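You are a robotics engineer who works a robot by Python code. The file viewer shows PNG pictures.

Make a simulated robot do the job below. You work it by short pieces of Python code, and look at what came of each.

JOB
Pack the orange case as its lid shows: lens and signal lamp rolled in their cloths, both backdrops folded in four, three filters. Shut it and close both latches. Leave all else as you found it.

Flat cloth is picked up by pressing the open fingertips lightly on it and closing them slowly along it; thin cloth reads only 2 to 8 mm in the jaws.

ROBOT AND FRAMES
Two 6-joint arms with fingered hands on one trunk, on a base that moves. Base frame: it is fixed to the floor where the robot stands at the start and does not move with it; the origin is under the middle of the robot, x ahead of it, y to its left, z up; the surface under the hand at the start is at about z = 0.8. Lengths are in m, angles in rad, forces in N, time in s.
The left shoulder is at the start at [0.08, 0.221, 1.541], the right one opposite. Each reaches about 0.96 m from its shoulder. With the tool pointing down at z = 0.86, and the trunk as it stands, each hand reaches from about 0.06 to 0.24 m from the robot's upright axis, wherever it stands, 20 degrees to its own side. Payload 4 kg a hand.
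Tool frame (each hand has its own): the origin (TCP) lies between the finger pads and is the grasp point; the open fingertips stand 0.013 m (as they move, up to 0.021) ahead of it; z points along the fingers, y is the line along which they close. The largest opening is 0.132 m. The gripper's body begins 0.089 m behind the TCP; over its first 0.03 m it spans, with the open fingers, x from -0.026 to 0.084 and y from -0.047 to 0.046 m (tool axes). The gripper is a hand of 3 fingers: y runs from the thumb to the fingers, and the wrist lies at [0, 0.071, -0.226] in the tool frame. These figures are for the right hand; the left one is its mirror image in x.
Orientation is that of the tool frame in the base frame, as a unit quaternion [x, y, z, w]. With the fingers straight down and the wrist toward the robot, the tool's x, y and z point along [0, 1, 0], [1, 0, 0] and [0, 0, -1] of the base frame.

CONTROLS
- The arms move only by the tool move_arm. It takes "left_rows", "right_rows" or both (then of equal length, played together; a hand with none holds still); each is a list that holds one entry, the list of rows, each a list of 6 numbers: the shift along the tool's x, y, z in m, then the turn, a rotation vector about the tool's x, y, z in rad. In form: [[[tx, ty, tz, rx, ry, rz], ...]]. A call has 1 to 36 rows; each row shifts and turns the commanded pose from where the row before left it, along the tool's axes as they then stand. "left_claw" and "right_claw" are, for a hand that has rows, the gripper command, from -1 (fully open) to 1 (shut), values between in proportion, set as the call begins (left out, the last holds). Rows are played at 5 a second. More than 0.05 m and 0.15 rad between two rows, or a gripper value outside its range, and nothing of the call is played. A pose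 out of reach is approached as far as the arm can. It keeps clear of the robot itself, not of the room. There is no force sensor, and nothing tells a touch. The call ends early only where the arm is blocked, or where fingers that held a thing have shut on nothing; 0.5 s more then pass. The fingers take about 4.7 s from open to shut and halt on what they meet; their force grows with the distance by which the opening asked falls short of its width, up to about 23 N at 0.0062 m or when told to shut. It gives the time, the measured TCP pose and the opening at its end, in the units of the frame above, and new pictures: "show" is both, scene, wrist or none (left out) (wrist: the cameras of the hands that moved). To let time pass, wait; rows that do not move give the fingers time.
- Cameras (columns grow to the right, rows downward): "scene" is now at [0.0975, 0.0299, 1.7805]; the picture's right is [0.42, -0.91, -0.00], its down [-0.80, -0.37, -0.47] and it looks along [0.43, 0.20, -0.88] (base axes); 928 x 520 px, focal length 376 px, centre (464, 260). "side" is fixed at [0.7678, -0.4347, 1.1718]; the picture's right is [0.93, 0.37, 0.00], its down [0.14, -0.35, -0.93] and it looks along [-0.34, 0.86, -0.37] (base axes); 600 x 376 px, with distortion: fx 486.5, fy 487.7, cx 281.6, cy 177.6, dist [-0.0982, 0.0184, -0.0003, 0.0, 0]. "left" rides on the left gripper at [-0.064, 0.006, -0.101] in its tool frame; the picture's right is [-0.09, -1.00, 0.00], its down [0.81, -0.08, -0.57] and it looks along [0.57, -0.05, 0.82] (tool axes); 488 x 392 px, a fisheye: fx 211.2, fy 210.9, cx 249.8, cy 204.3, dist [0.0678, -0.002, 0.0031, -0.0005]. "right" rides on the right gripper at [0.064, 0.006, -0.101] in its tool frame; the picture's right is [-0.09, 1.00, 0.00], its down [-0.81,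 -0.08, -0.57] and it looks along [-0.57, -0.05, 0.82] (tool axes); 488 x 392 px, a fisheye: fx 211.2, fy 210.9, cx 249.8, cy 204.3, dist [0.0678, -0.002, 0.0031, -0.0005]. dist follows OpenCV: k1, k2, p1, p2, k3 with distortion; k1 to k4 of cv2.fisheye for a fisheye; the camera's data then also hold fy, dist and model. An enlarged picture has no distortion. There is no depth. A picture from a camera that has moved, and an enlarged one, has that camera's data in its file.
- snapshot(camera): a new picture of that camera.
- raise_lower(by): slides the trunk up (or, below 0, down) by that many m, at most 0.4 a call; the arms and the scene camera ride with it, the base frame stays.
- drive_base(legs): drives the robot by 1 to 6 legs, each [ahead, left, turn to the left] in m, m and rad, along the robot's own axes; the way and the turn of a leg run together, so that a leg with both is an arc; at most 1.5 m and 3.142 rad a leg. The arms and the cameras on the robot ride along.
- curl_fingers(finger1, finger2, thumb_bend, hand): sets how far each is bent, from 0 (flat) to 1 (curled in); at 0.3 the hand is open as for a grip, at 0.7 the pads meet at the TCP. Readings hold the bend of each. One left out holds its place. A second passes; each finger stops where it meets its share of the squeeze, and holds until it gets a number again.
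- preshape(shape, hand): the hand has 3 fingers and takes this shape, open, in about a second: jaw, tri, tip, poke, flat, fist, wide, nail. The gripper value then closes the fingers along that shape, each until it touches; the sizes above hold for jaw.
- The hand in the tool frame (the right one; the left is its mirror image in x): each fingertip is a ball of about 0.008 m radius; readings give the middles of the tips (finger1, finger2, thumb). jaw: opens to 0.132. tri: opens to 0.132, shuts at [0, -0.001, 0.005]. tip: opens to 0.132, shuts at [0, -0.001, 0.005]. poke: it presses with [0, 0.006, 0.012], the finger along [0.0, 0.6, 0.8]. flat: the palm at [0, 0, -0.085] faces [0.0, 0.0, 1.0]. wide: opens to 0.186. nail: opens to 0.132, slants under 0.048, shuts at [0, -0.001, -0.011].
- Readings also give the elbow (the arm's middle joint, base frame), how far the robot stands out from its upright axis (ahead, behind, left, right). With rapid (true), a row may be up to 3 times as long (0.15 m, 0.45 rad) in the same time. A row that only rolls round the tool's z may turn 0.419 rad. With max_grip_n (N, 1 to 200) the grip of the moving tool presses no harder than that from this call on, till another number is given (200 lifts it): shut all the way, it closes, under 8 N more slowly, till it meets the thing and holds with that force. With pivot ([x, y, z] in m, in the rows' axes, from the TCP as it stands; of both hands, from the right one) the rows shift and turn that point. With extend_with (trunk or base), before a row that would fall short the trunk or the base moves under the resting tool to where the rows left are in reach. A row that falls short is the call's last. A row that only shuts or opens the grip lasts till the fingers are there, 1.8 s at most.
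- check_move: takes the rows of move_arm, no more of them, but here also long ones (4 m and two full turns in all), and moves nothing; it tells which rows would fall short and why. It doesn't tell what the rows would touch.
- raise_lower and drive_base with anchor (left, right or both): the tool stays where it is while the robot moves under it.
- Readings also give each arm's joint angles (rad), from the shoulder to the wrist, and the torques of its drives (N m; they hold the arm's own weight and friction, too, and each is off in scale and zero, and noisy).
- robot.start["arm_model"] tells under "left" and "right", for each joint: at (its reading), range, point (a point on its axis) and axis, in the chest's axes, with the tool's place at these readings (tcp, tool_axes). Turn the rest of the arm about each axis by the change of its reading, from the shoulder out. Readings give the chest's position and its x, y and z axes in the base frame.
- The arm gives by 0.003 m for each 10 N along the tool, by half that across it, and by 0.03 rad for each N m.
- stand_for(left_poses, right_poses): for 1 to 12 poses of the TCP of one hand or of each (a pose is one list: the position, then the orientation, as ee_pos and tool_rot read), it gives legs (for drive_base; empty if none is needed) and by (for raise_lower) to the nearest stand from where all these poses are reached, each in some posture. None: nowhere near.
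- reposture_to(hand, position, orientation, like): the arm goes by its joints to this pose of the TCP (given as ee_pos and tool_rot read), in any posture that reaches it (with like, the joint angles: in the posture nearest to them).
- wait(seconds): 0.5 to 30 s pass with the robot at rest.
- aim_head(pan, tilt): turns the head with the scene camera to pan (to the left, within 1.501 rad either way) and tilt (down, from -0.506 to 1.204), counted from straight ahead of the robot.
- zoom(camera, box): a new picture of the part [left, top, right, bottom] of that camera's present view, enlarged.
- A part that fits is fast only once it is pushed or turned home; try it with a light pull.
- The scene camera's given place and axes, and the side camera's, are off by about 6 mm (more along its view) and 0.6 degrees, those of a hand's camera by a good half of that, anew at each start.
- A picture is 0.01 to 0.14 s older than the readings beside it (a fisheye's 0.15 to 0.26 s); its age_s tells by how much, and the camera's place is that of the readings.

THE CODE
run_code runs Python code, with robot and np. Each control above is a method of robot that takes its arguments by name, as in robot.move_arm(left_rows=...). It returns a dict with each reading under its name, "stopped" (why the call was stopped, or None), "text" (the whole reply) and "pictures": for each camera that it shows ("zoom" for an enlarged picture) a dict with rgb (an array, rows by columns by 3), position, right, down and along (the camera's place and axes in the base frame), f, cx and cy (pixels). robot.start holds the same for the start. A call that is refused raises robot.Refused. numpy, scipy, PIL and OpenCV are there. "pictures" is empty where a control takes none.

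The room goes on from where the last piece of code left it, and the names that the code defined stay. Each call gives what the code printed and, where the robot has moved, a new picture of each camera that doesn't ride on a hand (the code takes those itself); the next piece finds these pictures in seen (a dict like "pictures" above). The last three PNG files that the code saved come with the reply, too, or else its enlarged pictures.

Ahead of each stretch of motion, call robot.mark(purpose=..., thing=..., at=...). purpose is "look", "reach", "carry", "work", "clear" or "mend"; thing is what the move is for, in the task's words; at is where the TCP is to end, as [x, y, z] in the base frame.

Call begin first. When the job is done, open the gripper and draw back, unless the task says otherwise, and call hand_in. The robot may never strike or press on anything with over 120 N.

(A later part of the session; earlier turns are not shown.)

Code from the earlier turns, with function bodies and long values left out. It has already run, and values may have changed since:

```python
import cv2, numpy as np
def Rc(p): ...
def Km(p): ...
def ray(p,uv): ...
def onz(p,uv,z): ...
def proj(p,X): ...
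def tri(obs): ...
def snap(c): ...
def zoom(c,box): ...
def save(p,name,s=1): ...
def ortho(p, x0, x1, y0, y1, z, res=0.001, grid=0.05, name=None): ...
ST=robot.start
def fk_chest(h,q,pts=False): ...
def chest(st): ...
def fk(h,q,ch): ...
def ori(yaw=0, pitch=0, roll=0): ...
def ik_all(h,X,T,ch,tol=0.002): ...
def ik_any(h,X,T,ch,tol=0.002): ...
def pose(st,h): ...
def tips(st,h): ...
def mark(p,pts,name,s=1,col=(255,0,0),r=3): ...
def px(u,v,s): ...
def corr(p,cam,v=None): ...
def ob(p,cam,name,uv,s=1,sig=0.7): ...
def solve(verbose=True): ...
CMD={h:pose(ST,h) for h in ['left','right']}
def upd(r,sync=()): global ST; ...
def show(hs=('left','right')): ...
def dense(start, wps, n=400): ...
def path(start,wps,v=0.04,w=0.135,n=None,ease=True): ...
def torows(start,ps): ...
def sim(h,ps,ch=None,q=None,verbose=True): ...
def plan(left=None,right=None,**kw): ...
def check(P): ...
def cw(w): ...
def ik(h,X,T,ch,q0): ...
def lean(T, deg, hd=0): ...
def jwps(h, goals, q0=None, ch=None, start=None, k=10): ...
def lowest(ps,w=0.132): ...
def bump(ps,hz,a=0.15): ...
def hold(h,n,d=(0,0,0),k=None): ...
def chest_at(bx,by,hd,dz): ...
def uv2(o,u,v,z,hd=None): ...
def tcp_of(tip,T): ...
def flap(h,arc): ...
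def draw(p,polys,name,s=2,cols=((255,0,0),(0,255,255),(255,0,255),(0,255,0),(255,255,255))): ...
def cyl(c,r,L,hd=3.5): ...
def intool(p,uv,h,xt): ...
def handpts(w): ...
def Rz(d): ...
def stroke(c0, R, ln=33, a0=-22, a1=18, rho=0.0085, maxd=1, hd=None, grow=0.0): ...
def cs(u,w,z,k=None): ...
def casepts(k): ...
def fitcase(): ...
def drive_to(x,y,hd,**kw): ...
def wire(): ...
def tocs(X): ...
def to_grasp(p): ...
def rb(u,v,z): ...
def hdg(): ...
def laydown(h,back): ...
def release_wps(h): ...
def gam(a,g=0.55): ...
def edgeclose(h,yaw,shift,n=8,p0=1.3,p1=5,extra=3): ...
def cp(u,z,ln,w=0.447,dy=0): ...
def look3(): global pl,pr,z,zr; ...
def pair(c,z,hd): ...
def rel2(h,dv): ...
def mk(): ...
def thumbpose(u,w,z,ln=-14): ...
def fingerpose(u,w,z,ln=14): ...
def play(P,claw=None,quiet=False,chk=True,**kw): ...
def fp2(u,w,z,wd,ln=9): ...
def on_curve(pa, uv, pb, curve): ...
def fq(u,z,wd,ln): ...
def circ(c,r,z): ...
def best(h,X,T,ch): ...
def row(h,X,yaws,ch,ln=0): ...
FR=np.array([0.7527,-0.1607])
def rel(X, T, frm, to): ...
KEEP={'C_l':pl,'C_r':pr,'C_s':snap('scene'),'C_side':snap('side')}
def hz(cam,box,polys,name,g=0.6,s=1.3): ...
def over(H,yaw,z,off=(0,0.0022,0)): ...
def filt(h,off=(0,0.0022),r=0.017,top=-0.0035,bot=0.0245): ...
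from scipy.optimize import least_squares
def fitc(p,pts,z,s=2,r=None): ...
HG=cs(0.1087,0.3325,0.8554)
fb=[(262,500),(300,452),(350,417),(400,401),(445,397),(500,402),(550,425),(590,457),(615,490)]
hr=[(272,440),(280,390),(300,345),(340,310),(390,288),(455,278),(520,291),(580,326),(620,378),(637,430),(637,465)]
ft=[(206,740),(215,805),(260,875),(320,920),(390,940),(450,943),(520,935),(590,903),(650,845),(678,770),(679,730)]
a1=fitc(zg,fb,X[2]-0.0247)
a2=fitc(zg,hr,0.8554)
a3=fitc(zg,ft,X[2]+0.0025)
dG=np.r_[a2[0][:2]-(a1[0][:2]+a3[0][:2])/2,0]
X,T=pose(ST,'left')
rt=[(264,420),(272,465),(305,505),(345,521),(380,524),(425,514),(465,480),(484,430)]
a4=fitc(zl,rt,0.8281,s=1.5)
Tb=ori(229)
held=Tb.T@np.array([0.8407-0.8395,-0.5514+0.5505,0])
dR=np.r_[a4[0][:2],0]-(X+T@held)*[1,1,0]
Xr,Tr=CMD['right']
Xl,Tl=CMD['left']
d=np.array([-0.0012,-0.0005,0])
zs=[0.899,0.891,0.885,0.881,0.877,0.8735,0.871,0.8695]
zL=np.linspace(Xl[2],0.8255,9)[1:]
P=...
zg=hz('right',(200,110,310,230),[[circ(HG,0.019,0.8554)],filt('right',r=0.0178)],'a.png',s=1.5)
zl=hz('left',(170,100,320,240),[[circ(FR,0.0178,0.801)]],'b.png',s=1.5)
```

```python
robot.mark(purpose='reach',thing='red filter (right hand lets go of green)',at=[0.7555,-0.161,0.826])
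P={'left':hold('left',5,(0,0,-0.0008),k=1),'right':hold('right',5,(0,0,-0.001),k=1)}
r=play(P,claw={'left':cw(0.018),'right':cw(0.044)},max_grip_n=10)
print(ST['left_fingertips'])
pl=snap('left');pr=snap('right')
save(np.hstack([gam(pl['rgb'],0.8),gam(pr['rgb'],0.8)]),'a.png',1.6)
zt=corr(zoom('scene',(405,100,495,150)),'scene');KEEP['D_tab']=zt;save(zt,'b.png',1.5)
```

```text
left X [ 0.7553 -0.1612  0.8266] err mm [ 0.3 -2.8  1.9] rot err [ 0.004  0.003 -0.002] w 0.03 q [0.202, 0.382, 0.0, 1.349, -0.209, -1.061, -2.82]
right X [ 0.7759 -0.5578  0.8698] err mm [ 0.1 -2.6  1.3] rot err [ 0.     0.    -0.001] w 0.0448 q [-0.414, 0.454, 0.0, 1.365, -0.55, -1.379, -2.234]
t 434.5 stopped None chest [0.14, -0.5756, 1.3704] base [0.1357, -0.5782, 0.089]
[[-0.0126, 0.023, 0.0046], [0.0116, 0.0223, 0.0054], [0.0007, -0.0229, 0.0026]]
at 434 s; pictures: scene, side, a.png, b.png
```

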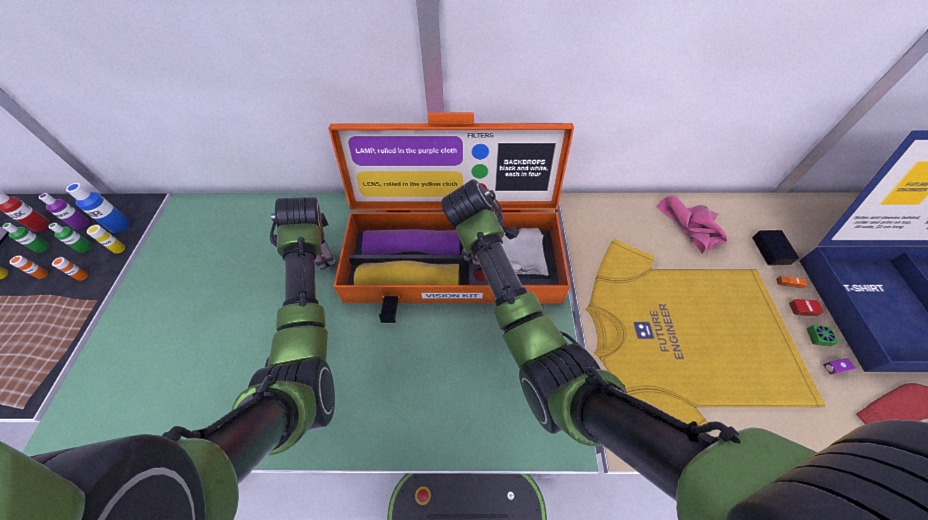

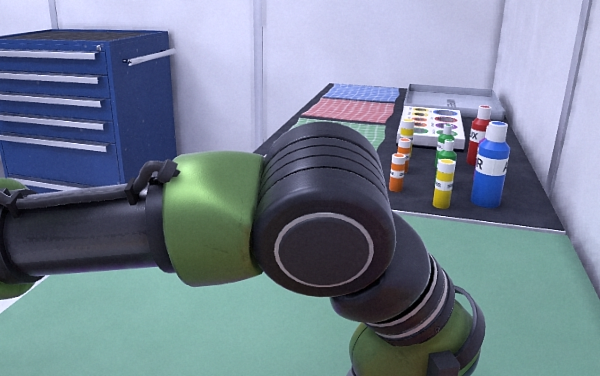

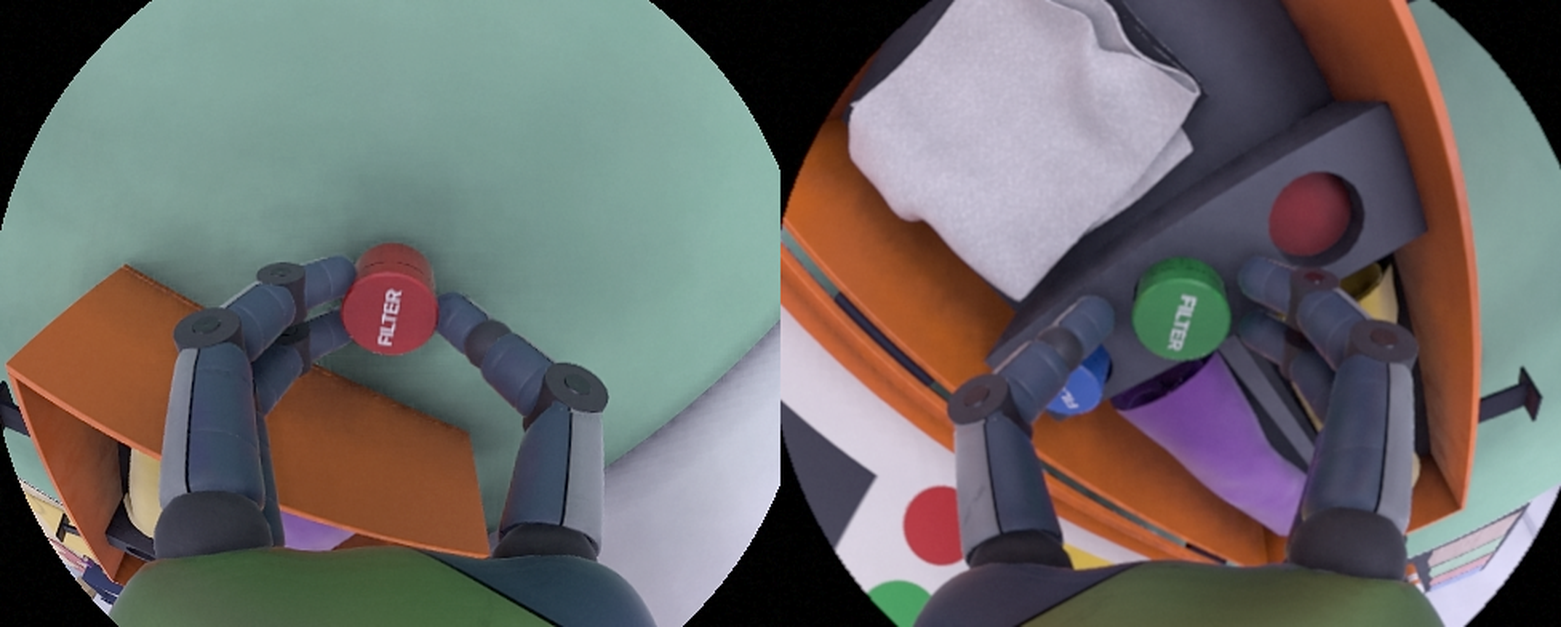

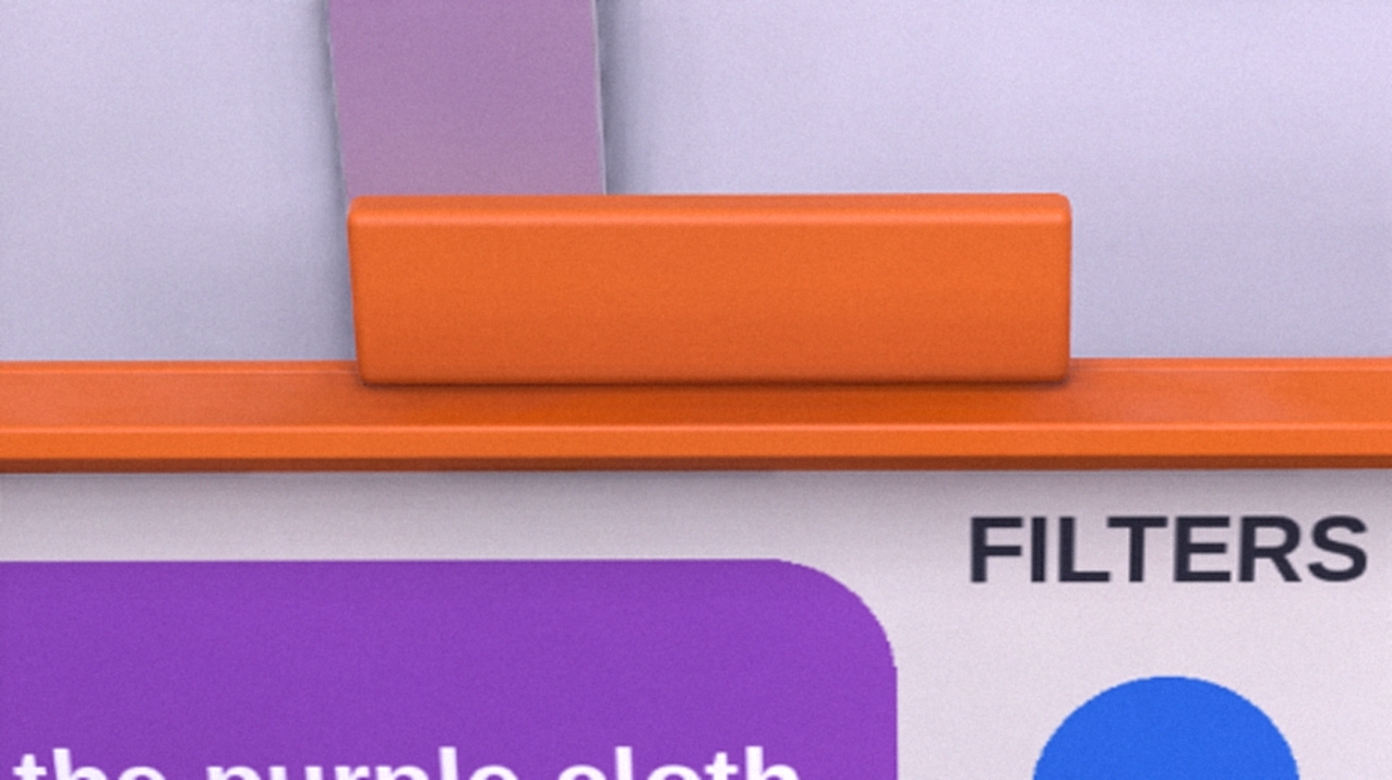

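```python
zA=corr(zoom('scene',(320,110,380,230)),'scene');zB=corr(zoom('scene',(525,110,585,230)),'scene')
save(zA,'a.png',1.5);save(zB,'b.png',1.5)
ps=corr(snap('scene'),'scene');print(tocs(ps['position']))
pc=corr(KEEP['C_s'],'scene')
save(np.hstack([KEEP['C_s']['rgb'][0:220,540:700],ps['rgb'][0:220,370:530]]),'c.png',4)
```

```text
[-0.4177  0.2974  1.6123]
at 434 s; pictures: a.png, b.png, c.png
```

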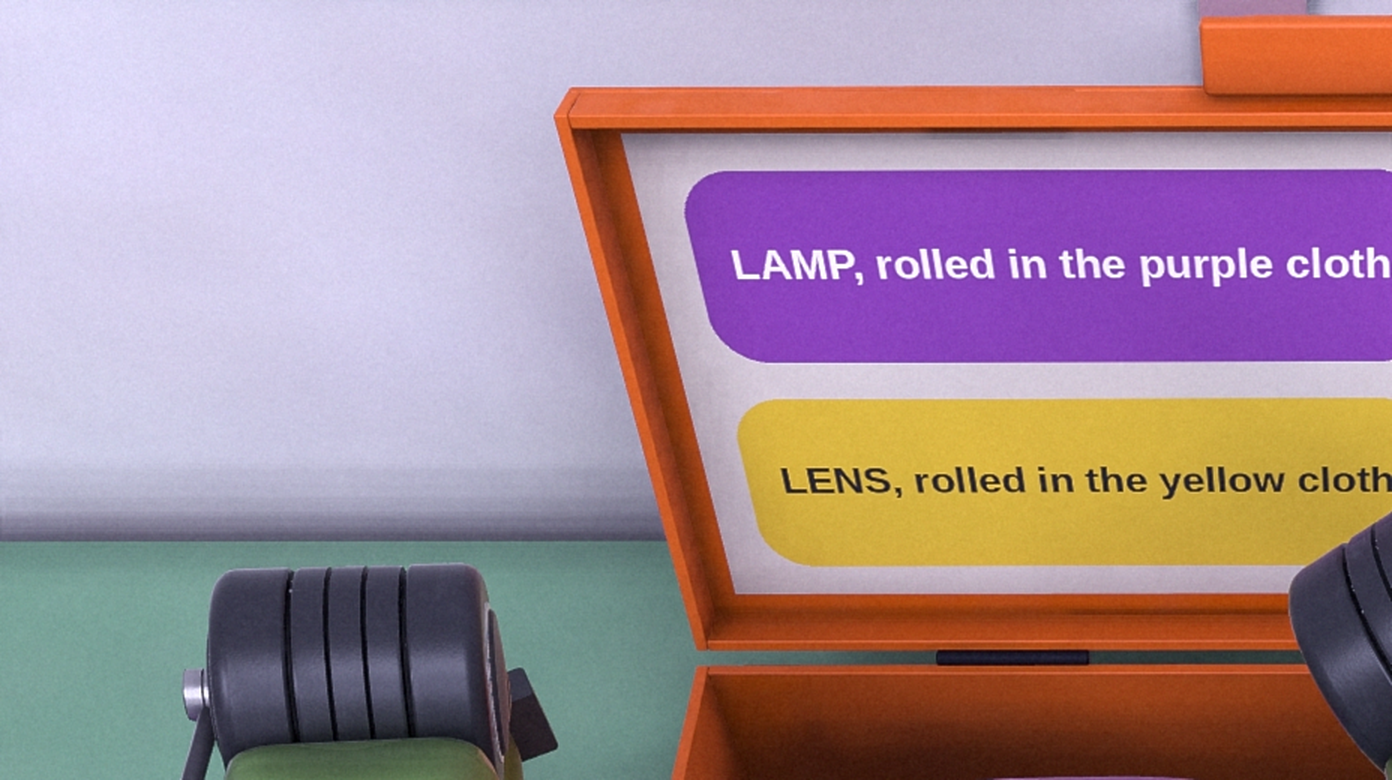

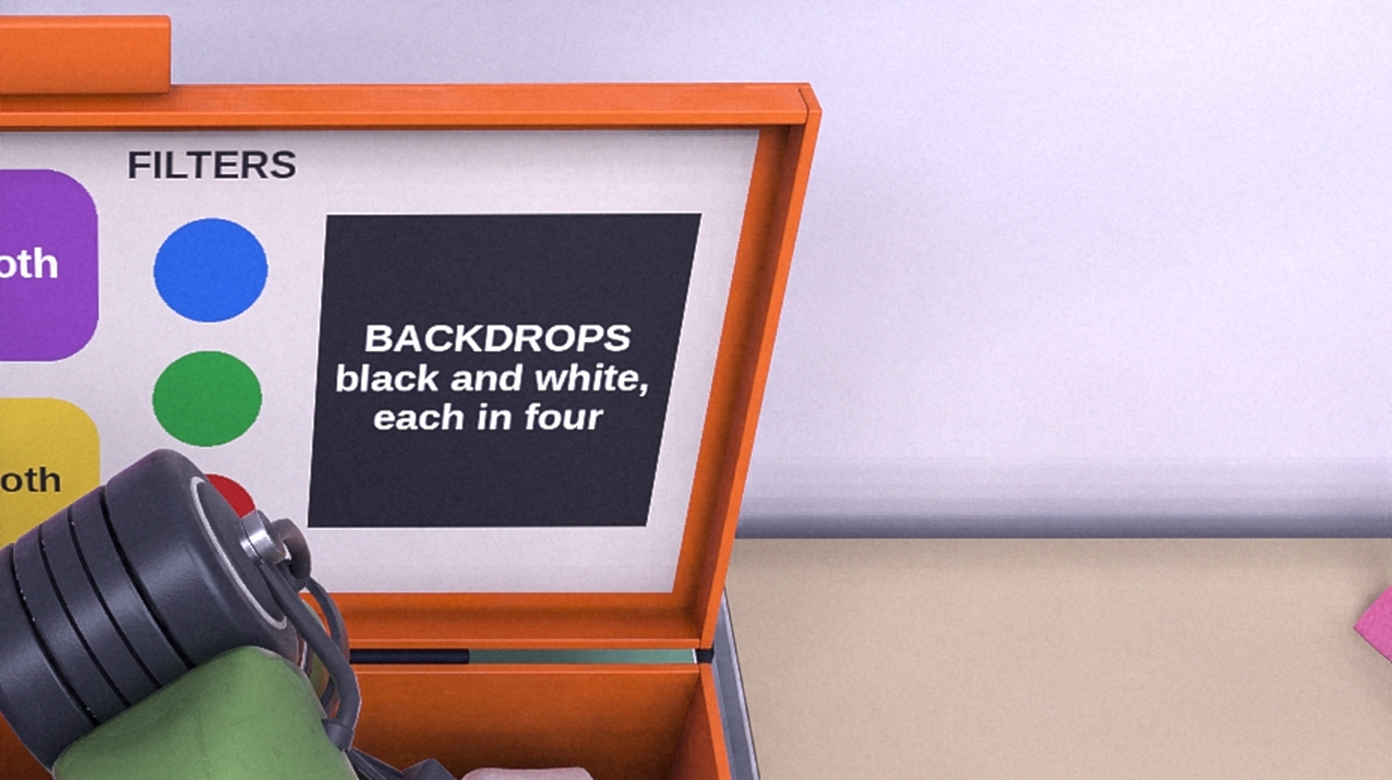

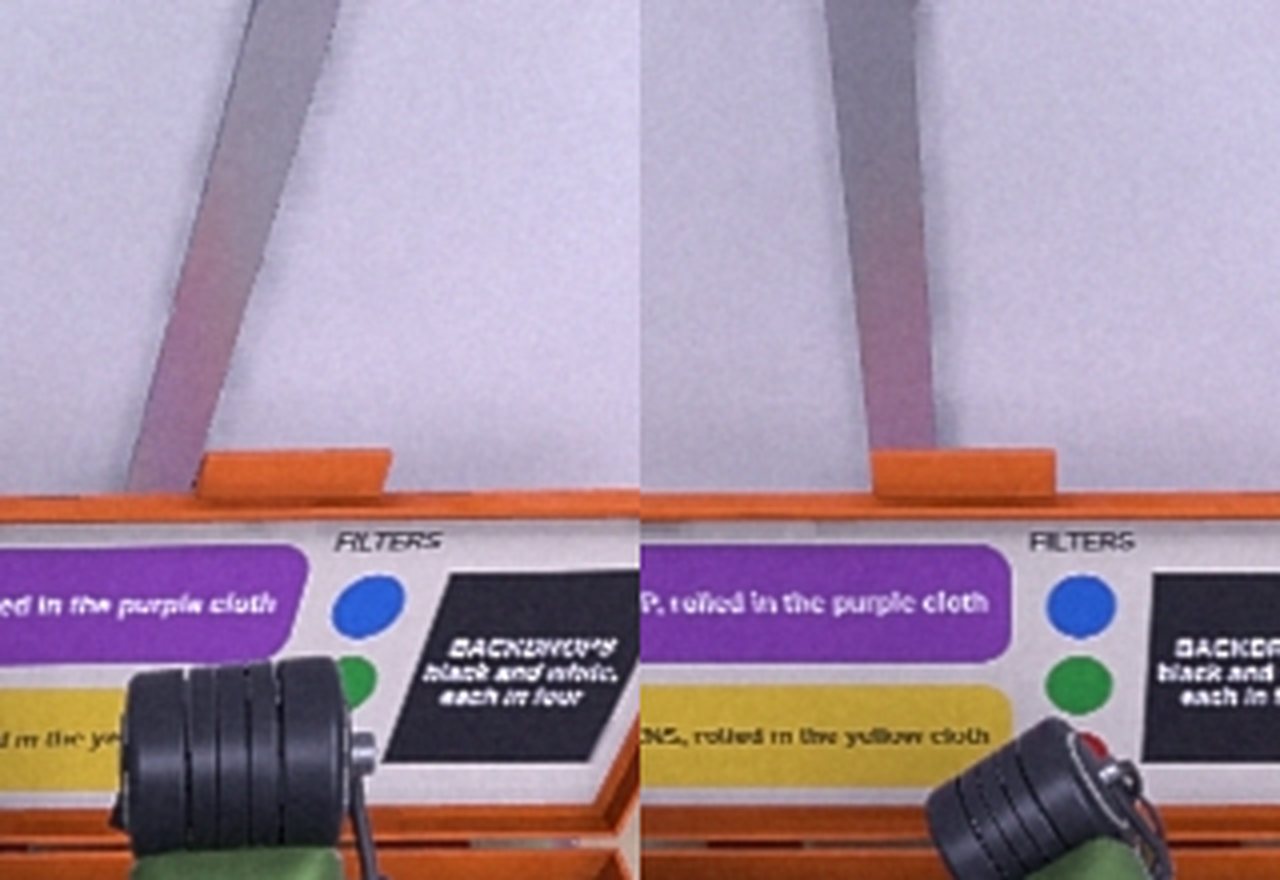

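```python
def cray(p,uv):
    o,d=ray(p,uv);o2=tocs(o);return o2,tocs(o+d)-o2
def pairw(pa,uva,pb,uvb,W):
    (o1,d1),(o2,d2)=cray(pa,uva),cray(pb,uvb)
    def f(v): 
        A=np.array([v[0],v[1],v[2]]);B=A+[0,W,0]
        return np.r_[np.cross(A-o1,d1),np.cross(B-o2,d2)]
    o=least_squares(f,[0.25,0,1]);return o.x.round(4),np.abs(o.fun).max().round(4)
print('lid rim top',pairw(zA,px(554,116,1.5),zB,px(822,110,1.5),0.529))
print('lid back top',pairw(zA,px(569,87,1.5),zB,px(809,83,1.5),0.529))
print('lid rim bottom',pairw(zA,px(697,650,1.5),zB,px(711,648,1.5),0.529))
print('case back rim',pairw(zA,px(697,667,1.5),zB,px(711,664,1.5),0.529))
print('table far',tocs(onz(zA,px(300,541,1.5),0.801)))
def onu(p,uv,u):
    o,d=cray(p,uv);return o+d*(u-o[0])/d[0]
# wall strip: left and right edges from two stands
def line2(p,uv):
    o,d=cray(p,uv);return o[:2],d[:2]
def xs(l1,l2):
    t=np.linalg.solve(np.c_[l1[1],-l2[1]],l2[0]-l1[0]);return l1[0]+t[0]*l1[1]
cp_=lambda x,y:(540+(x+.5)/4-.5,(y+.5)/4-.5);dp_=lambda x,y:(370+(x-640+.5)/4-.5,(y+.5)/4-.5)
print('strip right edge',xs(line2(pc,cp_(205,448)),line2(ps,dp_(934,448))),xs(line2(pc,cp_(338,5)),line2(ps,dp_(916,5))))
print('strip left edge',xs(line2(pc,cp_(142,448)),line2(ps,dp_(870,448))),xs(line2(pc,cp_(256,5)),line2(ps,dp_(826,5))))
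for n,(a,b) in dict(tabTR=((392,450),(1056,450)),tabTL=((207,451),(870,451))).items():
    print(n,tocs(tri([(pc,cp_(*a)),(ps,dp_(*b))])[0]) if False else '',xs(line2(pc,cp_(*a)),line2(ps,dp_(*b))))
for n,uv in dict(backtop=(1070,194),fronttop=(1072,215),base=(1068,383),lidback=(1100,358),lidrim=(1100,425),lidriminner=(1100,455)).items():
    o,d=cray(zt,px(*uv,1.5));print(n,[onu(zt,px(*uv,1.5),u).round(4) for u in (0.28,0.29,0.30,0.31)])
```

```text
lid rim top (array([ 0.2681, -0.0008,  1.0986]), np.float64(0.0002))
lid back top (array([ 0.2881, -0.001 ,  1.0946]), np.float64(0.0001))
lid rim bottom (array([ 0.2224, -0.0007,  0.8847]), np.float64(0.0))
case back rim (array([ 0.217 , -0.0007,  0.8811]), np.float64(0.0002))
table far [ 0.3617 -0.227   0.801 ]
strip right edge [0.3659 0.242 ] [0.3784 0.245 ]
strip left edge [0.3642 0.2045] [0.3697 0.2038]
tabTR  [0.2896 0.3124]
tabTL  [0.2873 0.2135]
backtop [array([0.28  , 0.3133, 1.1267]), array([0.29  , 0.3135, 1.1197]), array([0.3   , 0.3137, 1.1128]), array([0.31  , 0.314 , 1.1058])]
fronttop [array([0.28  , 0.3136, 1.1235]), array([0.29  , 0.3138, 1.1165]), array([0.3   , 0.3141, 1.1094]), array([0.31  , 0.3143, 1.1024])]
base [array([0.28  , 0.3135, 1.0966]), array([0.29  , 0.3137, 1.0893]), array([0.3   , 0.314 , 1.0819]), array([0.31  , 0.3142, 1.0745])]
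lidback [array([0.28  , 0.3179, 1.1007]), array([0.29  , 0.3182, 1.0934]), array([0.3   , 0.3185, 1.0861]), array([0.31  , 0.3188, 1.0787])]
lidrim [array([0.28  , 0.3181, 1.0897]), array([0.29  , 0.3184, 1.0822]), array([0.3   , 0.3187, 1.0747]), array([0.31  , 0.319 , 1.0672])]
lidriminner [array([0.28  , 0.3182, 1.0847]), array([0.29  , 0.3185, 1.0771]), array([0.3   , 0.3188, 1.0696]), array([0.31  , 0.3191, 1.062 ])]
at 434 s; pictures: none, as the robot has not moved
```

```python
zlat=corr(zoom('scene',(365,285,415,330)),'scene');KEEP['D_latL']=zlat
zz=dict(zlat);zz['rgb']=gam(zlat['rgb'],0.5);save(zz,'a.png',1.3)
z2=corr(zoom('right',(425,215,487,275)),'right');KEEP['g_latR']=z2
save(gam(z2['rgb'],0.5),'b.png',1.6)
HU,HZ=0.222,0.880
def lidpt(s,t,phi):
    a=np.radians(phi);return np.array([HU-s*np.cos(a)+t*np.sin(a),HZ+s*np.sin(a)+t*np.cos(a)])
ch=chest(ST);print('chest',tocs(ch[0]))
for h,w in (('left',0.25),('right',0.275)):
    for phi,lns in ((102,(-10,0,10,20,30)),(75,(10,20,30,40)),(45,(30,40,50,60)),(0,(50,60,70))):
        u,z_=lidpt(0.24,0.0165,phi);s=''
        for ln in lns:
            X,T=cp(u,z_,ln,w=w);q,e=best(h,X,T,ch);s+=' %d:'%ln+('---' if e>0.001 else str(q.round(2)[[0,1,3,4,5,6]]))
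        print(h,phi,round(u,3),round(z_,3),s)
for h,w in (('left',0.1237),('right',0.4034)):
    for u,z_ in ((-0.09,0.85),(-0.05,0.85),(-0.01,0.91)):
        s=''
        for ln in (40,50,60,70):
            X,T=cp(u,z_,ln,w=w);q,e=best(h,X,T,ch);s+=' %d:'%ln+('---' if e>0.001 else str(q.round(2)[[0,1,3,4,5,6]]))
        print(h,u,z_,s)
```

```text
chest [-0.5258  0.2979  1.3704]
left 102 0.288 1.111  -10:--- 0:[-0.26  1.15  0.78 -0.17 -1.25 -2.89] 10:[-0.27  0.99  1.07 -0.22 -1.21 -2.89] 20:[-0.28  0.86  1.26 -0.27 -1.1  -2.87] 30:[-0.3   0.74  1.39 -0.34 -0.96 -2.84]
left 75 0.176 1.116  10:[-0.32  0.72  1.63 -0.24 -1.5  -2.91] 20:[-0.35  0.61  1.75 -0.3  -1.36 -2.9 ] 30:[-0.37  0.51  1.84 -0.37 -1.18 -2.87] 40:[-0.39  0.41  1.9  -0.46 -0.98 -2.8 ]
left 45 0.064 1.061  30:[-0.47  0.2   2.14 -0.47 -1.2  -2.79] 40:[-0.5   0.09  2.17 -0.6  -0.98 -2.68] 50:[-0.53 -0.    2.16 -0.81 -0.76 -2.49] 60:[-0.55 -0.07  2.11 -1.16 -0.59 -2.16]
left 0 -0.018 0.896  50:[-0.68 -0.28  1.93 -1.48 -0.68 -1.69] 60:[-0.71 -0.3   1.82 -1.88 -0.73 -1.31] 70:[-0.72 -0.29  1.69 -2.2  -0.87 -1.01]
right 102 0.288 1.111  -10:--- 0:[-0.35  1.27  0.53 -0.24 -1.15 -2.77] 10:[-0.37  1.06  0.91 -0.31 -1.16 -2.77] 20:[-0.39  0.92  1.13 -0.38 -1.07 -2.75] 30:[-0.41  0.81  1.27 -0.48 -0.94 -2.7 ]
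right 75 0.176 1.116  10:[-0.44  0.77  1.51 -0.34 -1.47 -2.81] 20:[-0.47  0.67  1.64 -0.41 -1.34 -2.79] 30:[-0.49  0.57  1.73 -0.51 -1.18 -2.75] 40:[-0.52  0.47  1.79 -0.62 -0.99 -2.67]
right 45 0.064 1.061  30:[-0.62  0.28  2.03 -0.62 -1.23 -2.66] 40:[-0.66  0.18  2.05 -0.78 -1.04 -2.54] 50:[-0.69  0.1   2.04 -1.   -0.86 -2.35] 60:[-0.71  0.03  1.99 -1.31 -0.73 -2.06]
right 0 -0.018 0.896  50:[-0.85 -0.15  1.81 -1.49 -0.86 -1.69] 60:[-0.88 -0.17  1.71 -1.81 -0.9  -1.4 ] 70:[-0.89 -0.15  1.58 -2.09 -1.01 -1.15]
left -0.09 0.85  40:[-0.28 -0.57  2.08 -1.15 -0.3  -1.96] 50:[-0.31 -0.6   1.99 -2.08 -0.36 -1.03] 60:[-0.34 -0.59  1.86 -2.5  -0.58 -0.62] 70:[-0.35 -0.55  1.71 -2.69 -0.83 -0.44]
left -0.05 0.85  40:[-0.23 -0.46  2.03 -0.92 -0.28 -2.2 ] 50:[-0.25 -0.5   1.94 -2.05 -0.28 -1.08] 60:[-0.27 -0.5   1.82 -2.58 -0.5  -0.55] 70:[-0.27 -0.47  1.67 -2.77 -0.76 -0.37]
left -0.01 0.91  40:[-0.19 -0.36  2.13 -0.46 -0.42 -2.68] 50:[-0.21 -0.41  2.06 -1.2  -0.22 -1.94] 60:[-0.22 -0.44  1.96 -2.37 -0.31 -0.78] 70:[-0.22 -0.43  1.83 -2.74 -0.56 -0.42]
right -0.09 0.85  40:[-0.62 -0.49  2.04 -1.3  -0.64 -1.78] 50:[-0.68 -0.51  1.95 -1.73 -0.7  -1.36] 60:[-0.73 -0.5   1.82 -2.06 -0.84 -1.05] 70:[-0.75 -0.47  1.67 -2.29 -1.03 -0.84]
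right -0.05 0.85  40:[-0.52 -0.4   1.98 -1.21 -0.56 -1.89] 50:[-0.57 -0.43  1.9  -1.73 -0.58 -1.38] 60:[-0.6  -0.43  1.78 -2.13 -0.72 -1.  ] 70:[-0.61 -0.4   1.63 -2.38 -0.92 -0.76]
right -0.01 0.91  40:[-0.45 -0.3   2.09 -0.87 -0.59 -2.28] 50:[-0.48 -0.35  2.02 -1.39 -0.49 -1.78] 60:[-0.5  -0.37  1.92 -1.96 -0.54 -1.22] 70:[-0.51 -0.37  1.79 -2.34 -0.71 -0.85]
at 434 s; pictures: a.png, b.png
```

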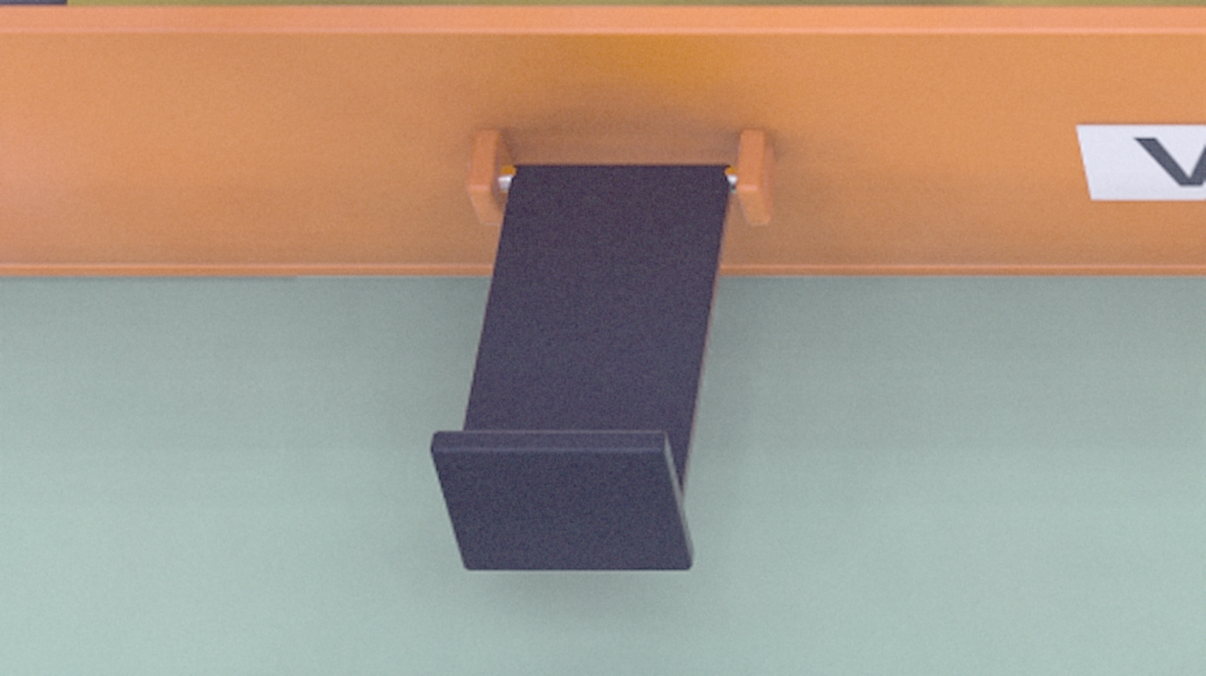

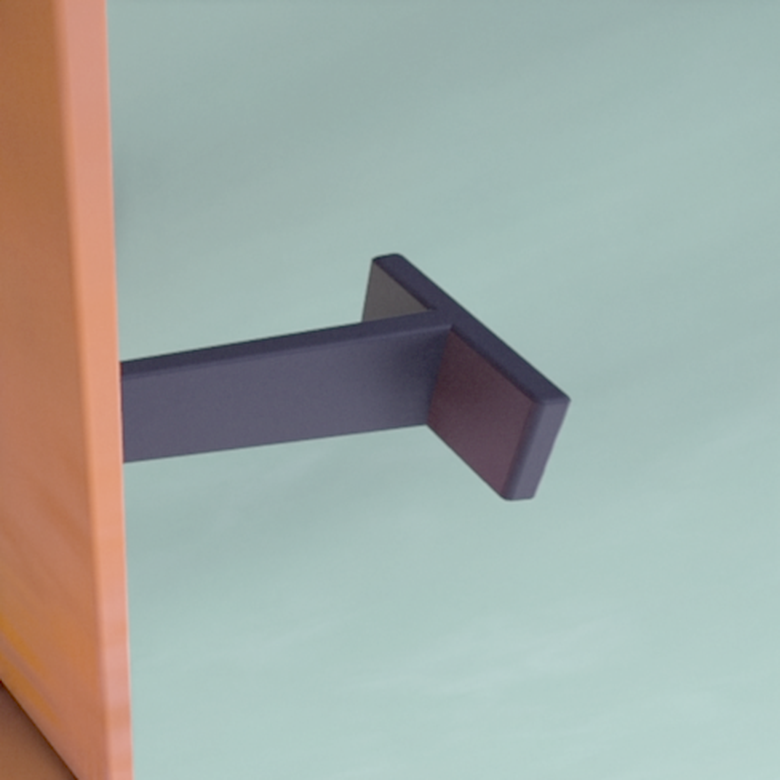

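```python
def onw(p,uv,w):
    o,d=cray(p,uv);return o+d*(w-o[1])/d[1]
for n,uv in dict(lowout=(400,254),lowin=(373,260),flapbot_in=(437,311),flaptop_in=(453,325),hookin=(535,403),hookout=(571,398),flaptop0=(121,376),flapbot0=(120,363)).items():
    print(n,onw(z2,px(*uv,1.6),0.4034+0.0165).round(4))
for n,uv in dict(hookin=(503,497),hookout=(534,498),flaptop=(428,426),flaptop0=(124,462)).items():
    print('far',n,onw(z2,px(*uv,1.6),0.4034-0.0165).round(4))
print('hinge L',[tocs(onz(zlat,px(*uv,1.3),0.85)).round(4) for uv in ((505,183),(733,181))])
print('T top',pairw(zlat,px(431,450,1.3),zlat,px(666,450,1.3),0.033),'T bottom',pairw(zlat,px(465,570,1.3),zlat,px(692,569,1.3),0.033),'flap root',pairw(zlat,px(514,165,1.3),zlat,px(729,165,1.3),0.033))
print('rim',tocs(onz(zlat,px(600,33,1.3),0.8794)),'foot',tocs(onz(zlat,px(600,276,1.3),0.801)))
```

```text
lowout [0.0838 0.4199 0.9906]
lowin [0.0834 0.4199 0.9906]
flapbot_in [0.0832 0.4199 0.9892]
flaptop_in [0.0831 0.4199 0.9889]
hookin [0.0827 0.4199 0.9871]
hookout [0.0832 0.4199 0.987 ]
flaptop0 [0.0781 0.4199 0.9898]
flapbot0 [0.0783 0.4199 0.9901]
far hookin [0.0656 0.3869 0.9736]
far hookout [0.0655 0.3869 0.9736]
far flaptop [0.0656 0.3869 0.9735]
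far flaptop0 [0.066  0.3869 0.9734]
hinge L [array([-0.0108,  0.1069,  0.85  ]), array([-0.0104,  0.1417,  0.85  ])]
T top (array([-0.0743,  0.1117,  0.8898]), np.float64(0.0)) T bottom (array([-0.0765,  0.11  ,  0.8546]), np.float64(0.0001)) flap root (array([-0.0059,  0.1071,  0.8468]), np.float64(0.0))
rim [-0.0013  0.1254  0.8794] foot [-0.0014  0.112   0.801 ]
at 434 s; pictures: none, as the robot has not moved
```

```python
def prof(*obs):
    A=[];b=[]
    for p,uv in obs:
        o,d=cray(p,uv);n=np.array([-d[2],d[0]]);n/=np.linalg.norm(n);A.append(n);b.append(n@o[[0,2]])
    return np.linalg.lstsq(np.array(A),np.array(b),rcond=None)[0].round(4)
print('hook outer top',prof((z2,px(571,398,1.6)),(zlat,px(548,450,1.3))))
print('hook inner top',prof((z2,px(535,403,1.6)),(zlat,px(548,432,1.3))))
print('lip outer bottom',prof((z2,px(400,254,1.6)),(zlat,px(578,570,1.3))))
for zz in (0.848,0.852,0.856):
    print(zz,'flap top at T',tocs(onz(z2,px(453,325,1.6),zz)).round(4),tocs(onz(z2,px(428,426,1.6),zz)).round(4))
Xl,Tl=CMD['left'];Xr,Tr=CMD['right']
offL=np.array([0.0004,-0.0025,0]);offR=np.array([0.0003,-0.0025,0])
HR=cs(0.0475,0.3323,0.8554)
a=over(HR,248,0.906,off=(0.0015,0,0));a=(a[0]-offL,a[1]);print(a[0])
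Lw=[(Xl+[0,0,0.05],Tl),(Xl+[-0.004,-0.012,0.095],ori(215)),(Xl+[-0.012,-0.08,0.115],ori(220)),(a[0]+[0.003,0.06,0.03],ori(243)),a]
g=cp(-0.135,0.892,66,w=0.4034)
mid=(cs(-0.03,0.39,0.975),lean(ori(175),30,4.88))
Rw=[(Xr+[0,0,0.025],Tr),(Xr+[-0.008,-0.003,0.055],Tr)]
q0=sim('right',path(CMD['right'],Rw),verbose=False)
Rw+=jwps('right',[mid,g],q0=q0,start=Rw[-1])
P=plan(left=Lw,right=Rw,v=0.034);check(P)
ql=np.array(ST['left_joint angles']);qr=np.array(ST['right_joint angles'])
for (xl,tl),(xr,tr) in zip(P['left'],P['right']):
    ql,_=ik('left',xl,tl,ch,ql);qr,_=ik('right',xr,tr,ch,qr);Jl=fk('left',ql,ch)[2];Jr=fk('right',qr,ch)[2]
    print(tocs(xl).round(3),'wr',tocs(Jl[-1]).round(2),'| R',tocs(xr).round(3),'wr',tocs(Jr[-1]).round(2),'el',tocs(Jr[3]).round(2),qr.round(2))
```

```text
hook outer top [-0.0665  0.8734]
hook inner top [-0.0632  0.8725]
lip outer bottom [-0.0719  0.8441]
0.848 flap top at T [-0.0779  0.1208  0.848 ] [-0.0778  0.0847  0.848 ]
0.852 flap top at T [-0.0733  0.1293  0.852 ] [-0.0733  0.0943  0.852 ]
0.856 flap top at T [-0.0687  0.1378  0.856 ] [-0.0687  0.1039  0.856 ]
[ 0.7124 -0.5581  0.906 ]
left 18 rows; max err 0.0000 at 2 
 qmin [-0.6   0.37  0.    1.33 -0.74 -1.88 -2.85] qmax [ 0.21  0.53  0.    1.69 -0.19 -1.08 -1.67] 
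 qend [-0.6   0.53  0.    1.33 -0.73 -1.88 -1.67] lowest elbow [ 0.37 -0.36  1.04]
right 18 rows; max err 0.0000 at 2 
 qmin [-0.96 -0.6   0.    1.37 -2.04 -1.48 -2.43] qmax [-0.42  0.48  0.    2.28 -0.54 -1.08 -1.12] 
 qend [-0.96 -0.6   0.    1.92 -2.04 -1.09 -1.12] lowest elbow [ 0.22 -0.8   0.99]
every row is in reach
left fingertips at the last pose, as now bent (base frame): [[0.693, -0.578, 0.901], [0.715, -0.586, 0.901], [0.721, -0.539, 0.904]]
right fingertips at the last pose, as now bent (base frame): [[0.532, -0.663, 0.863], [0.53, -0.639, 0.862], [0.553, -0.649, 0.916]]
[ 0.122 -0.065  0.839] wr [ 0.1  -0.05  1.01] | R [0.109 0.332 0.885] wr [0.09 0.32 1.06] el [-0.26  0.44  1.05] [-0.42  0.47  0.    1.37 -0.55 -1.4  -2.25]
[ 0.122 -0.065  0.869] wr [ 0.1  -0.05  1.04] | R [0.105 0.333 0.917] wr [0.08 0.32 1.09] el [-0.26  0.44  1.06] [-0.42  0.48  0.    1.45 -0.54 -1.48 -2.29]
[ 0.121 -0.063  0.898] wr [ 0.1  -0.05  1.07] | R [0.092 0.339 0.926] wr [0.05 0.33 1.1 ] el [-0.29  0.45  1.04] [-0.42  0.39  0.    1.61 -0.54 -1.44 -2.34]
[ 0.116 -0.05   0.923] wr [ 0.09 -0.04  1.1 ] | R [0.077 0.346 0.935] wr [0.02 0.34 1.1 ] el [-0.32  0.46  1.02] [-0.43  0.29  0.    1.76 -0.55 -1.36 -2.37]
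[ 0.111 -0.023  0.934] wr [ 0.09 -0.01  1.11] | R [0.059 0.354 0.95 ] wr [-0.02  0.35  1.11] el [-0.36  0.47  1.01] [-0.44  0.18  0.    1.92 -0.57 -1.28 -2.4 ]
[0.105 0.005 0.939] wr [0.08 0.02 1.11] | R [0.036 0.363 0.969] wr [-0.06  0.36  1.12] el [-0.39  0.49  1.  ] [-0.46  0.06  0.    2.07 -0.59 -1.2  -2.42]
[0.1   0.034 0.94 ] wr [0.08 0.05 1.11] | R [0.009 0.373 0.985] wr [-0.1   0.37  1.12] el [-0.43  0.51  0.99] [-0.48 -0.04  0.    2.2  -0.63 -1.13 -2.43]
[0.094 0.062 0.94 ] wr [0.07 0.08 1.11] | R [-0.02   0.385  0.983] wr [-0.13  0.38  1.12] el [-0.47  0.53  0.99] [-0.51 -0.15  0.    2.27 -0.67 -1.08 -2.43]
[0.088 0.091 0.939] wr [0.07 0.11 1.11] | R [-0.042  0.396  0.962] wr [-0.15  0.39  1.1 ] el [-0.49  0.54  1.  ] [-0.53 -0.22  0.    2.28 -0.72 -1.08 -2.42]
[0.082 0.12  0.939] wr [0.06 0.14 1.11] | R [-0.064  0.409  0.942] wr [-0.17  0.39  1.08] el [-0.51  0.56  1.  ] [-0.56 -0.28  0.    2.28 -0.78 -1.08 -2.38]
[0.076 0.149 0.939] wr [0.06 0.17 1.11] | R [-0.086  0.425  0.924] wr [-0.19  0.4   1.06] el [-0.53  0.57  1.01] [-0.6  -0.35  0.    2.27 -0.89 -1.08 -2.3 ]
[0.07  0.177 0.938] wr [0.05 0.2  1.11] | R [-0.108  0.444  0.909] wr [-0.22  0.4   1.04] el [-0.55  0.6   1.02] [-0.66 -0.44  0.    2.25 -1.07 -1.08 -2.14]
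[0.065 0.206 0.938] wr [0.05 0.23 1.11] | R [-0.12   0.457  0.902] wr [-0.24  0.41  1.02] el [-0.56  0.62  1.03] [-0.74 -0.51  0.    2.21 -1.3  -1.08 -1.91]
[0.06  0.235 0.937] wr [0.04 0.26 1.11] | R [-0.124  0.457  0.901] wr [-0.26  0.41  1.  ] el [-0.57  0.64  1.03] [-0.8  -0.56  0.    2.15 -1.5  -1.08 -1.7 ]
[0.055 0.264 0.936] wr [0.04 0.29 1.11] | R [-0.125  0.449  0.9  ] wr [-0.27  0.41  0.98] el [-0.56  0.65  1.04] [-0.85 -0.58  0.    2.09 -1.67 -1.08 -1.52]
[0.051 0.292 0.929] wr [0.04 0.31 1.1 ] | R [-0.127  0.434  0.898] wr [-0.29  0.41  0.96] el [-0.56  0.66  1.04] [-0.9  -0.6   0.    2.03 -1.83 -1.08 -1.35]
[0.048 0.317 0.914] wr [0.04 0.34 1.09] | R [-0.132  0.414  0.895] wr [-0.3   0.41  0.95] el [-0.56  0.67  1.04] [-0.94 -0.6   0.    1.96 -1.97 -1.08 -1.19]
[0.046 0.329 0.906] wr [0.03 0.35 1.08] | R [-0.135  0.403  0.892] wr [-0.3   0.4   0.94] el [-0.55  0.67  1.04] [-0.96 -0.6   0.    1.92 -2.04 -1.09 -1.12]
at 434 s; pictures: scene, side
```

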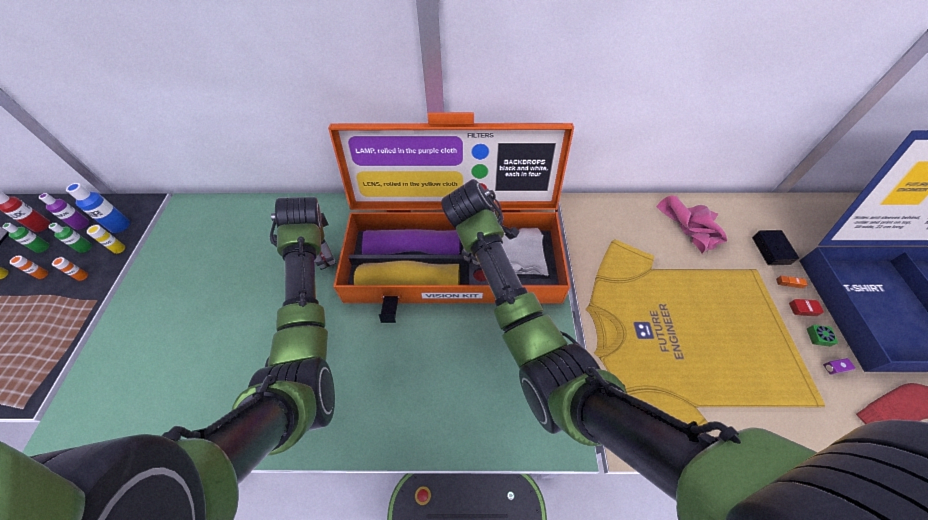

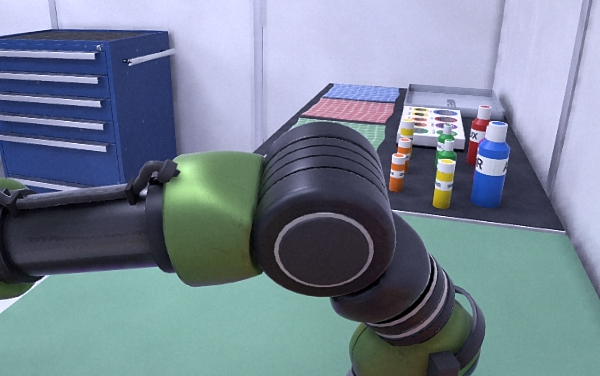

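```python
for n,uv in dict(lowout=(400,254),lowin=(373,260),flapbot_in=(437,311),flaptop_in=(453,325),hookin=(535,403),hookout=(571,398),flaptop0=(121,376),flapbot0=(120,363)).items():
    print(n,onw(z2,px(*uv,1.6),0.1405).round(4))
Rw=[(Xr+[0,0,0.025],Tr),(Xr+[-0.008,-0.003,0.055],Tr),(cs(0.04,0.36,0.965),lean(ori(166),14,4.88)),(cs(-0.04,0.385,0.975),lean(ori(176),32,4.88)),(cs(-0.105,0.40,0.945),lean(ori(183),52,4.88)),g]
P=plan(left=Lw,right=Rw,v=0.034);check(P)
qr=np.array(ST['right_joint angles']);ql=np.array(ST['left_joint angles'])
for (xl,tl),(xr,tr) in zip(P['left'],P['right']):
    qr,_=ik('right',xr,tr,ch,qr);Jr=fk('right',qr,ch)[2];ql,_=ik('left',xl,tl,ch,ql);Jl=fk('left',ql,ch)[2]
    pts=np.array([tocs(xr+tr@p_) for p_ in handpts(0.09)])
    print(tocs(xr).round(3),'low',pts[pts[:,2].argmin()].round(3),'j6',tocs(Jr[5]).round(2),qr.round(2),'| L j6',tocs(Jl[5]).round(2),'el',tocs(Jl[3]).round(2))
```

```text
lowout [-0.0728  0.1405  0.8432]
lowin [-0.0694  0.1405  0.8428]
flapbot_in [-0.0678  0.1405  0.8543]
flaptop_in [-0.0673  0.1405  0.8573]
hookin [-0.0639  0.1405  0.8719]
hookout [-0.0676  0.1405  0.8725]
flaptop0 [-0.0257  0.1405  0.8495]
flapbot0 [-0.0274  0.1405  0.8471]
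left 16 rows; max err 0.0000 at 8 
 qmin [-0.6   0.37  0.    1.33 -0.74 -1.88 -2.85] qmax [ 0.21  0.53  0.    1.69 -0.19 -1.09 -1.67] 
 qend [-0.6   0.53  0.    1.33 -0.73 -1.88 -1.67] lowest elbow [ 0.37 -0.36  1.04]
right 16 rows; max err 0.0000 at 15 
 qmin [-0.96 -0.61  0.    1.36 -2.04 -1.5  -2.46] qmax [-0.42  0.48  0.    2.32 -0.54 -0.8  -1.12] 
 qend [-0.96 -0.6   0.    1.92 -2.04 -1.09 -1.12] lowest elbow [ 0.25 -0.78  0.99]
every row is in reach
left fingertips at the last pose, as now bent (base frame): [[0.693, -0.578, 0.901], [0.716, -0.586, 0.901], [0.722, -0.54, 0.903]]
right fingertips at the last pose, as now bent (base frame): [[0.532, -0.662, 0.863], [0.53, -0.638, 0.862], [0.553, -0.649, 0.917]]
[0.109 0.332 0.881] low [0.069 0.296 0.876] j6 [0.05 0.3  1.11] [-0.42  0.47  0.    1.36 -0.55 -1.4  -2.24] | L j6 [ 0.06 -0.03  1.07] el [-0.28  0.04  1.04]
[0.107 0.332 0.907] low [0.067 0.296 0.902] j6 [0.05 0.3  1.13] [-0.42  0.48  0.    1.42 -0.54 -1.46 -2.28] | L j6 [ 0.06 -0.03  1.1 ] el [-0.27  0.04  1.04]
[0.097 0.335 0.93 ] low [0.045 0.321 0.923] j6 [0.03 0.3  1.15] [-0.42  0.45  0.    1.54 -0.55 -1.5  -2.32] | L j6 [ 0.06 -0.03  1.13] el [-0.27  0.04  1.04]
[0.079 0.343 0.947] low [0.027 0.332 0.936] j6 [-0.01  0.31  1.16] [-0.43  0.37  0.    1.7  -0.56 -1.48 -2.38] | L j6 [ 0.05 -0.    1.16] el [-0.27  0.05  1.04]
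[0.059 0.352 0.959] low [0.007 0.344 0.944] j6 [-0.05  0.33  1.17] [-0.44  0.27  0.    1.85 -0.56 -1.45 -2.42] | L j6 [0.05 0.03 1.16] el [-0.27  0.06  1.04]
[0.036 0.361 0.966] low [-0.015  0.356  0.947] j6 [-0.09  0.34  1.17] [-0.46  0.17  0.    1.99 -0.57 -1.39 -2.46] | L j6 [0.04 0.07 1.17] el [-0.28  0.07  1.04]
[0.013 0.369 0.97 ] low [-0.036  0.367  0.947] j6 [-0.13  0.35  1.16] [-0.48  0.06  0.    2.11 -0.61 -1.3  -2.46] | L j6 [0.04 0.1  1.17] el [-0.28  0.09  1.04]
[-0.01   0.377  0.973] low [-0.057  0.377  0.946] j6 [-0.17  0.36  1.15] [-0.51 -0.06  0.    2.2  -0.65 -1.2  -2.44] | L j6 [0.04 0.14 1.17] el [-0.28  0.1   1.04]
[-0.033  0.383  0.975] low [-0.077  0.386  0.943] j6 [-0.21  0.37  1.13] [-0.55 -0.18  0.    2.28 -0.72 -1.09 -2.4 ] | L j6 [0.03 0.17 1.16] el [-0.28  0.11  1.04]
[-0.053  0.388  0.974] low [-0.094  0.393  0.938] j6 [-0.24  0.38  1.12] [-0.59 -0.29  0.    2.32 -0.83 -0.97 -2.3 ] | L j6 [0.03 0.21 1.16] el [-0.28  0.12  1.04]
[-0.072  0.393  0.967] low [-0.109  0.4    0.928] j6 [-0.27  0.39  1.09] [-0.65 -0.4   0.    2.32 -1.02 -0.87 -2.13] | L j6 [0.02 0.24 1.16] el [-0.28  0.14  1.04]
[-0.09   0.397  0.957] low [-0.123  0.406  0.914] j6 [-0.3   0.39  1.06] [-0.71 -0.5   0.    2.29 -1.27 -0.8  -1.89] | L j6 [0.02 0.28 1.16] el [-0.28  0.15  1.04]
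[-0.105  0.4    0.945] low [-0.134  0.41   0.899] j6 [-0.33  0.4   1.03] [-0.78 -0.57  0.    2.23 -1.54 -0.8  -1.63] | L j6 [0.02 0.31 1.16] el [-0.27  0.17  1.05]
[-0.119  0.402  0.927] low [-0.143  0.413  0.879] j6 [-0.35  0.4   0.99] [-0.86 -0.61  0.    2.13 -1.79 -0.89 -1.38] | L j6 [0.02 0.35 1.16] el [-0.27  0.18  1.06]
[-0.13   0.403  0.904] low [-0.15   0.415  0.854] j6 [-0.36  0.4   0.94] [-0.93 -0.61  0.    2.   -1.97 -1.02 -1.19] | L j6 [0.01 0.38 1.14] el [-0.27  0.2   1.06]
[-0.135  0.403  0.892] low [-0.152  0.391  0.842] j6 [-0.37  0.4   0.92] [-0.96 -0.6   0.    1.92 -2.04 -1.09 -1.12] | L j6 [0.01 0.39 1.13] el [-0.27  0.2   1.07]
at 434 s; pictures: scene, side
```

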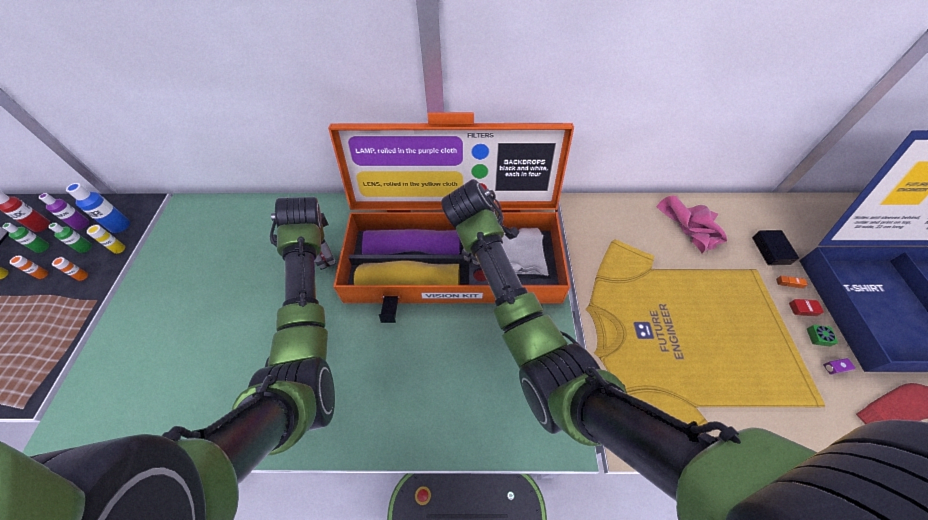

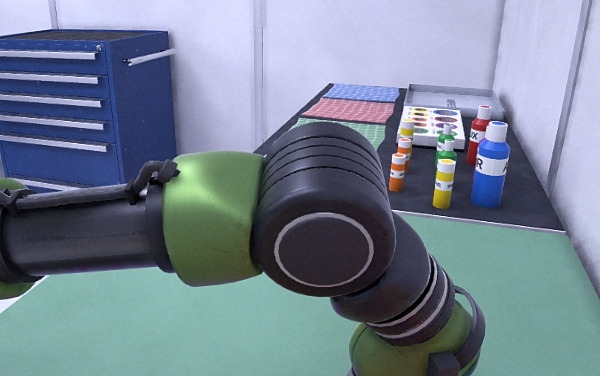

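```python
robot.mark(purpose='carry',thing='red filter',at=[float(HR[0]),float(HR[1]),0.87])
P=plan(left=Lw,right=Rw,v=0.034,n=19)
r=play(P,claw={'right':cw(0.09)})
zl=hz('left',(190,110,300,230),[[circ(HR,0.019,0.8554)],filt('left',off=(0.0015,0),r=0.0178)],'a.png',s=2)
pl=snap('left');pr=snap('right');KEEP['R_wait']=pr
save(np.hstack([gam(pl['rgb'],0.8),gam(pr['rgb'],0.8)]),'b.png',1.6)
```

```text
left X [ 0.7126 -0.5605  0.9058] err mm [ 0.2 -2.4 -0.2] rot err [-0.001  0.004  0.002] w 0.03 q [-0.602, 0.531, 0.0, 1.344, -0.731, -1.885, -1.674]
right X [ 0.5385 -0.6505  0.8917] err mm [ 0.1 -3.  -0.3] rot err [-0.     0.001  0.001] w 0.0896 q [-0.974, -0.611, 0.0, 1.929, -2.039, -1.105, -1.119]
t 439.7 stopped None chest [0.139, -0.5782, 1.3704] base [0.1357, -0.5782, 0.089]
at 440 s; pictures: scene, side, a.png, b.png
```

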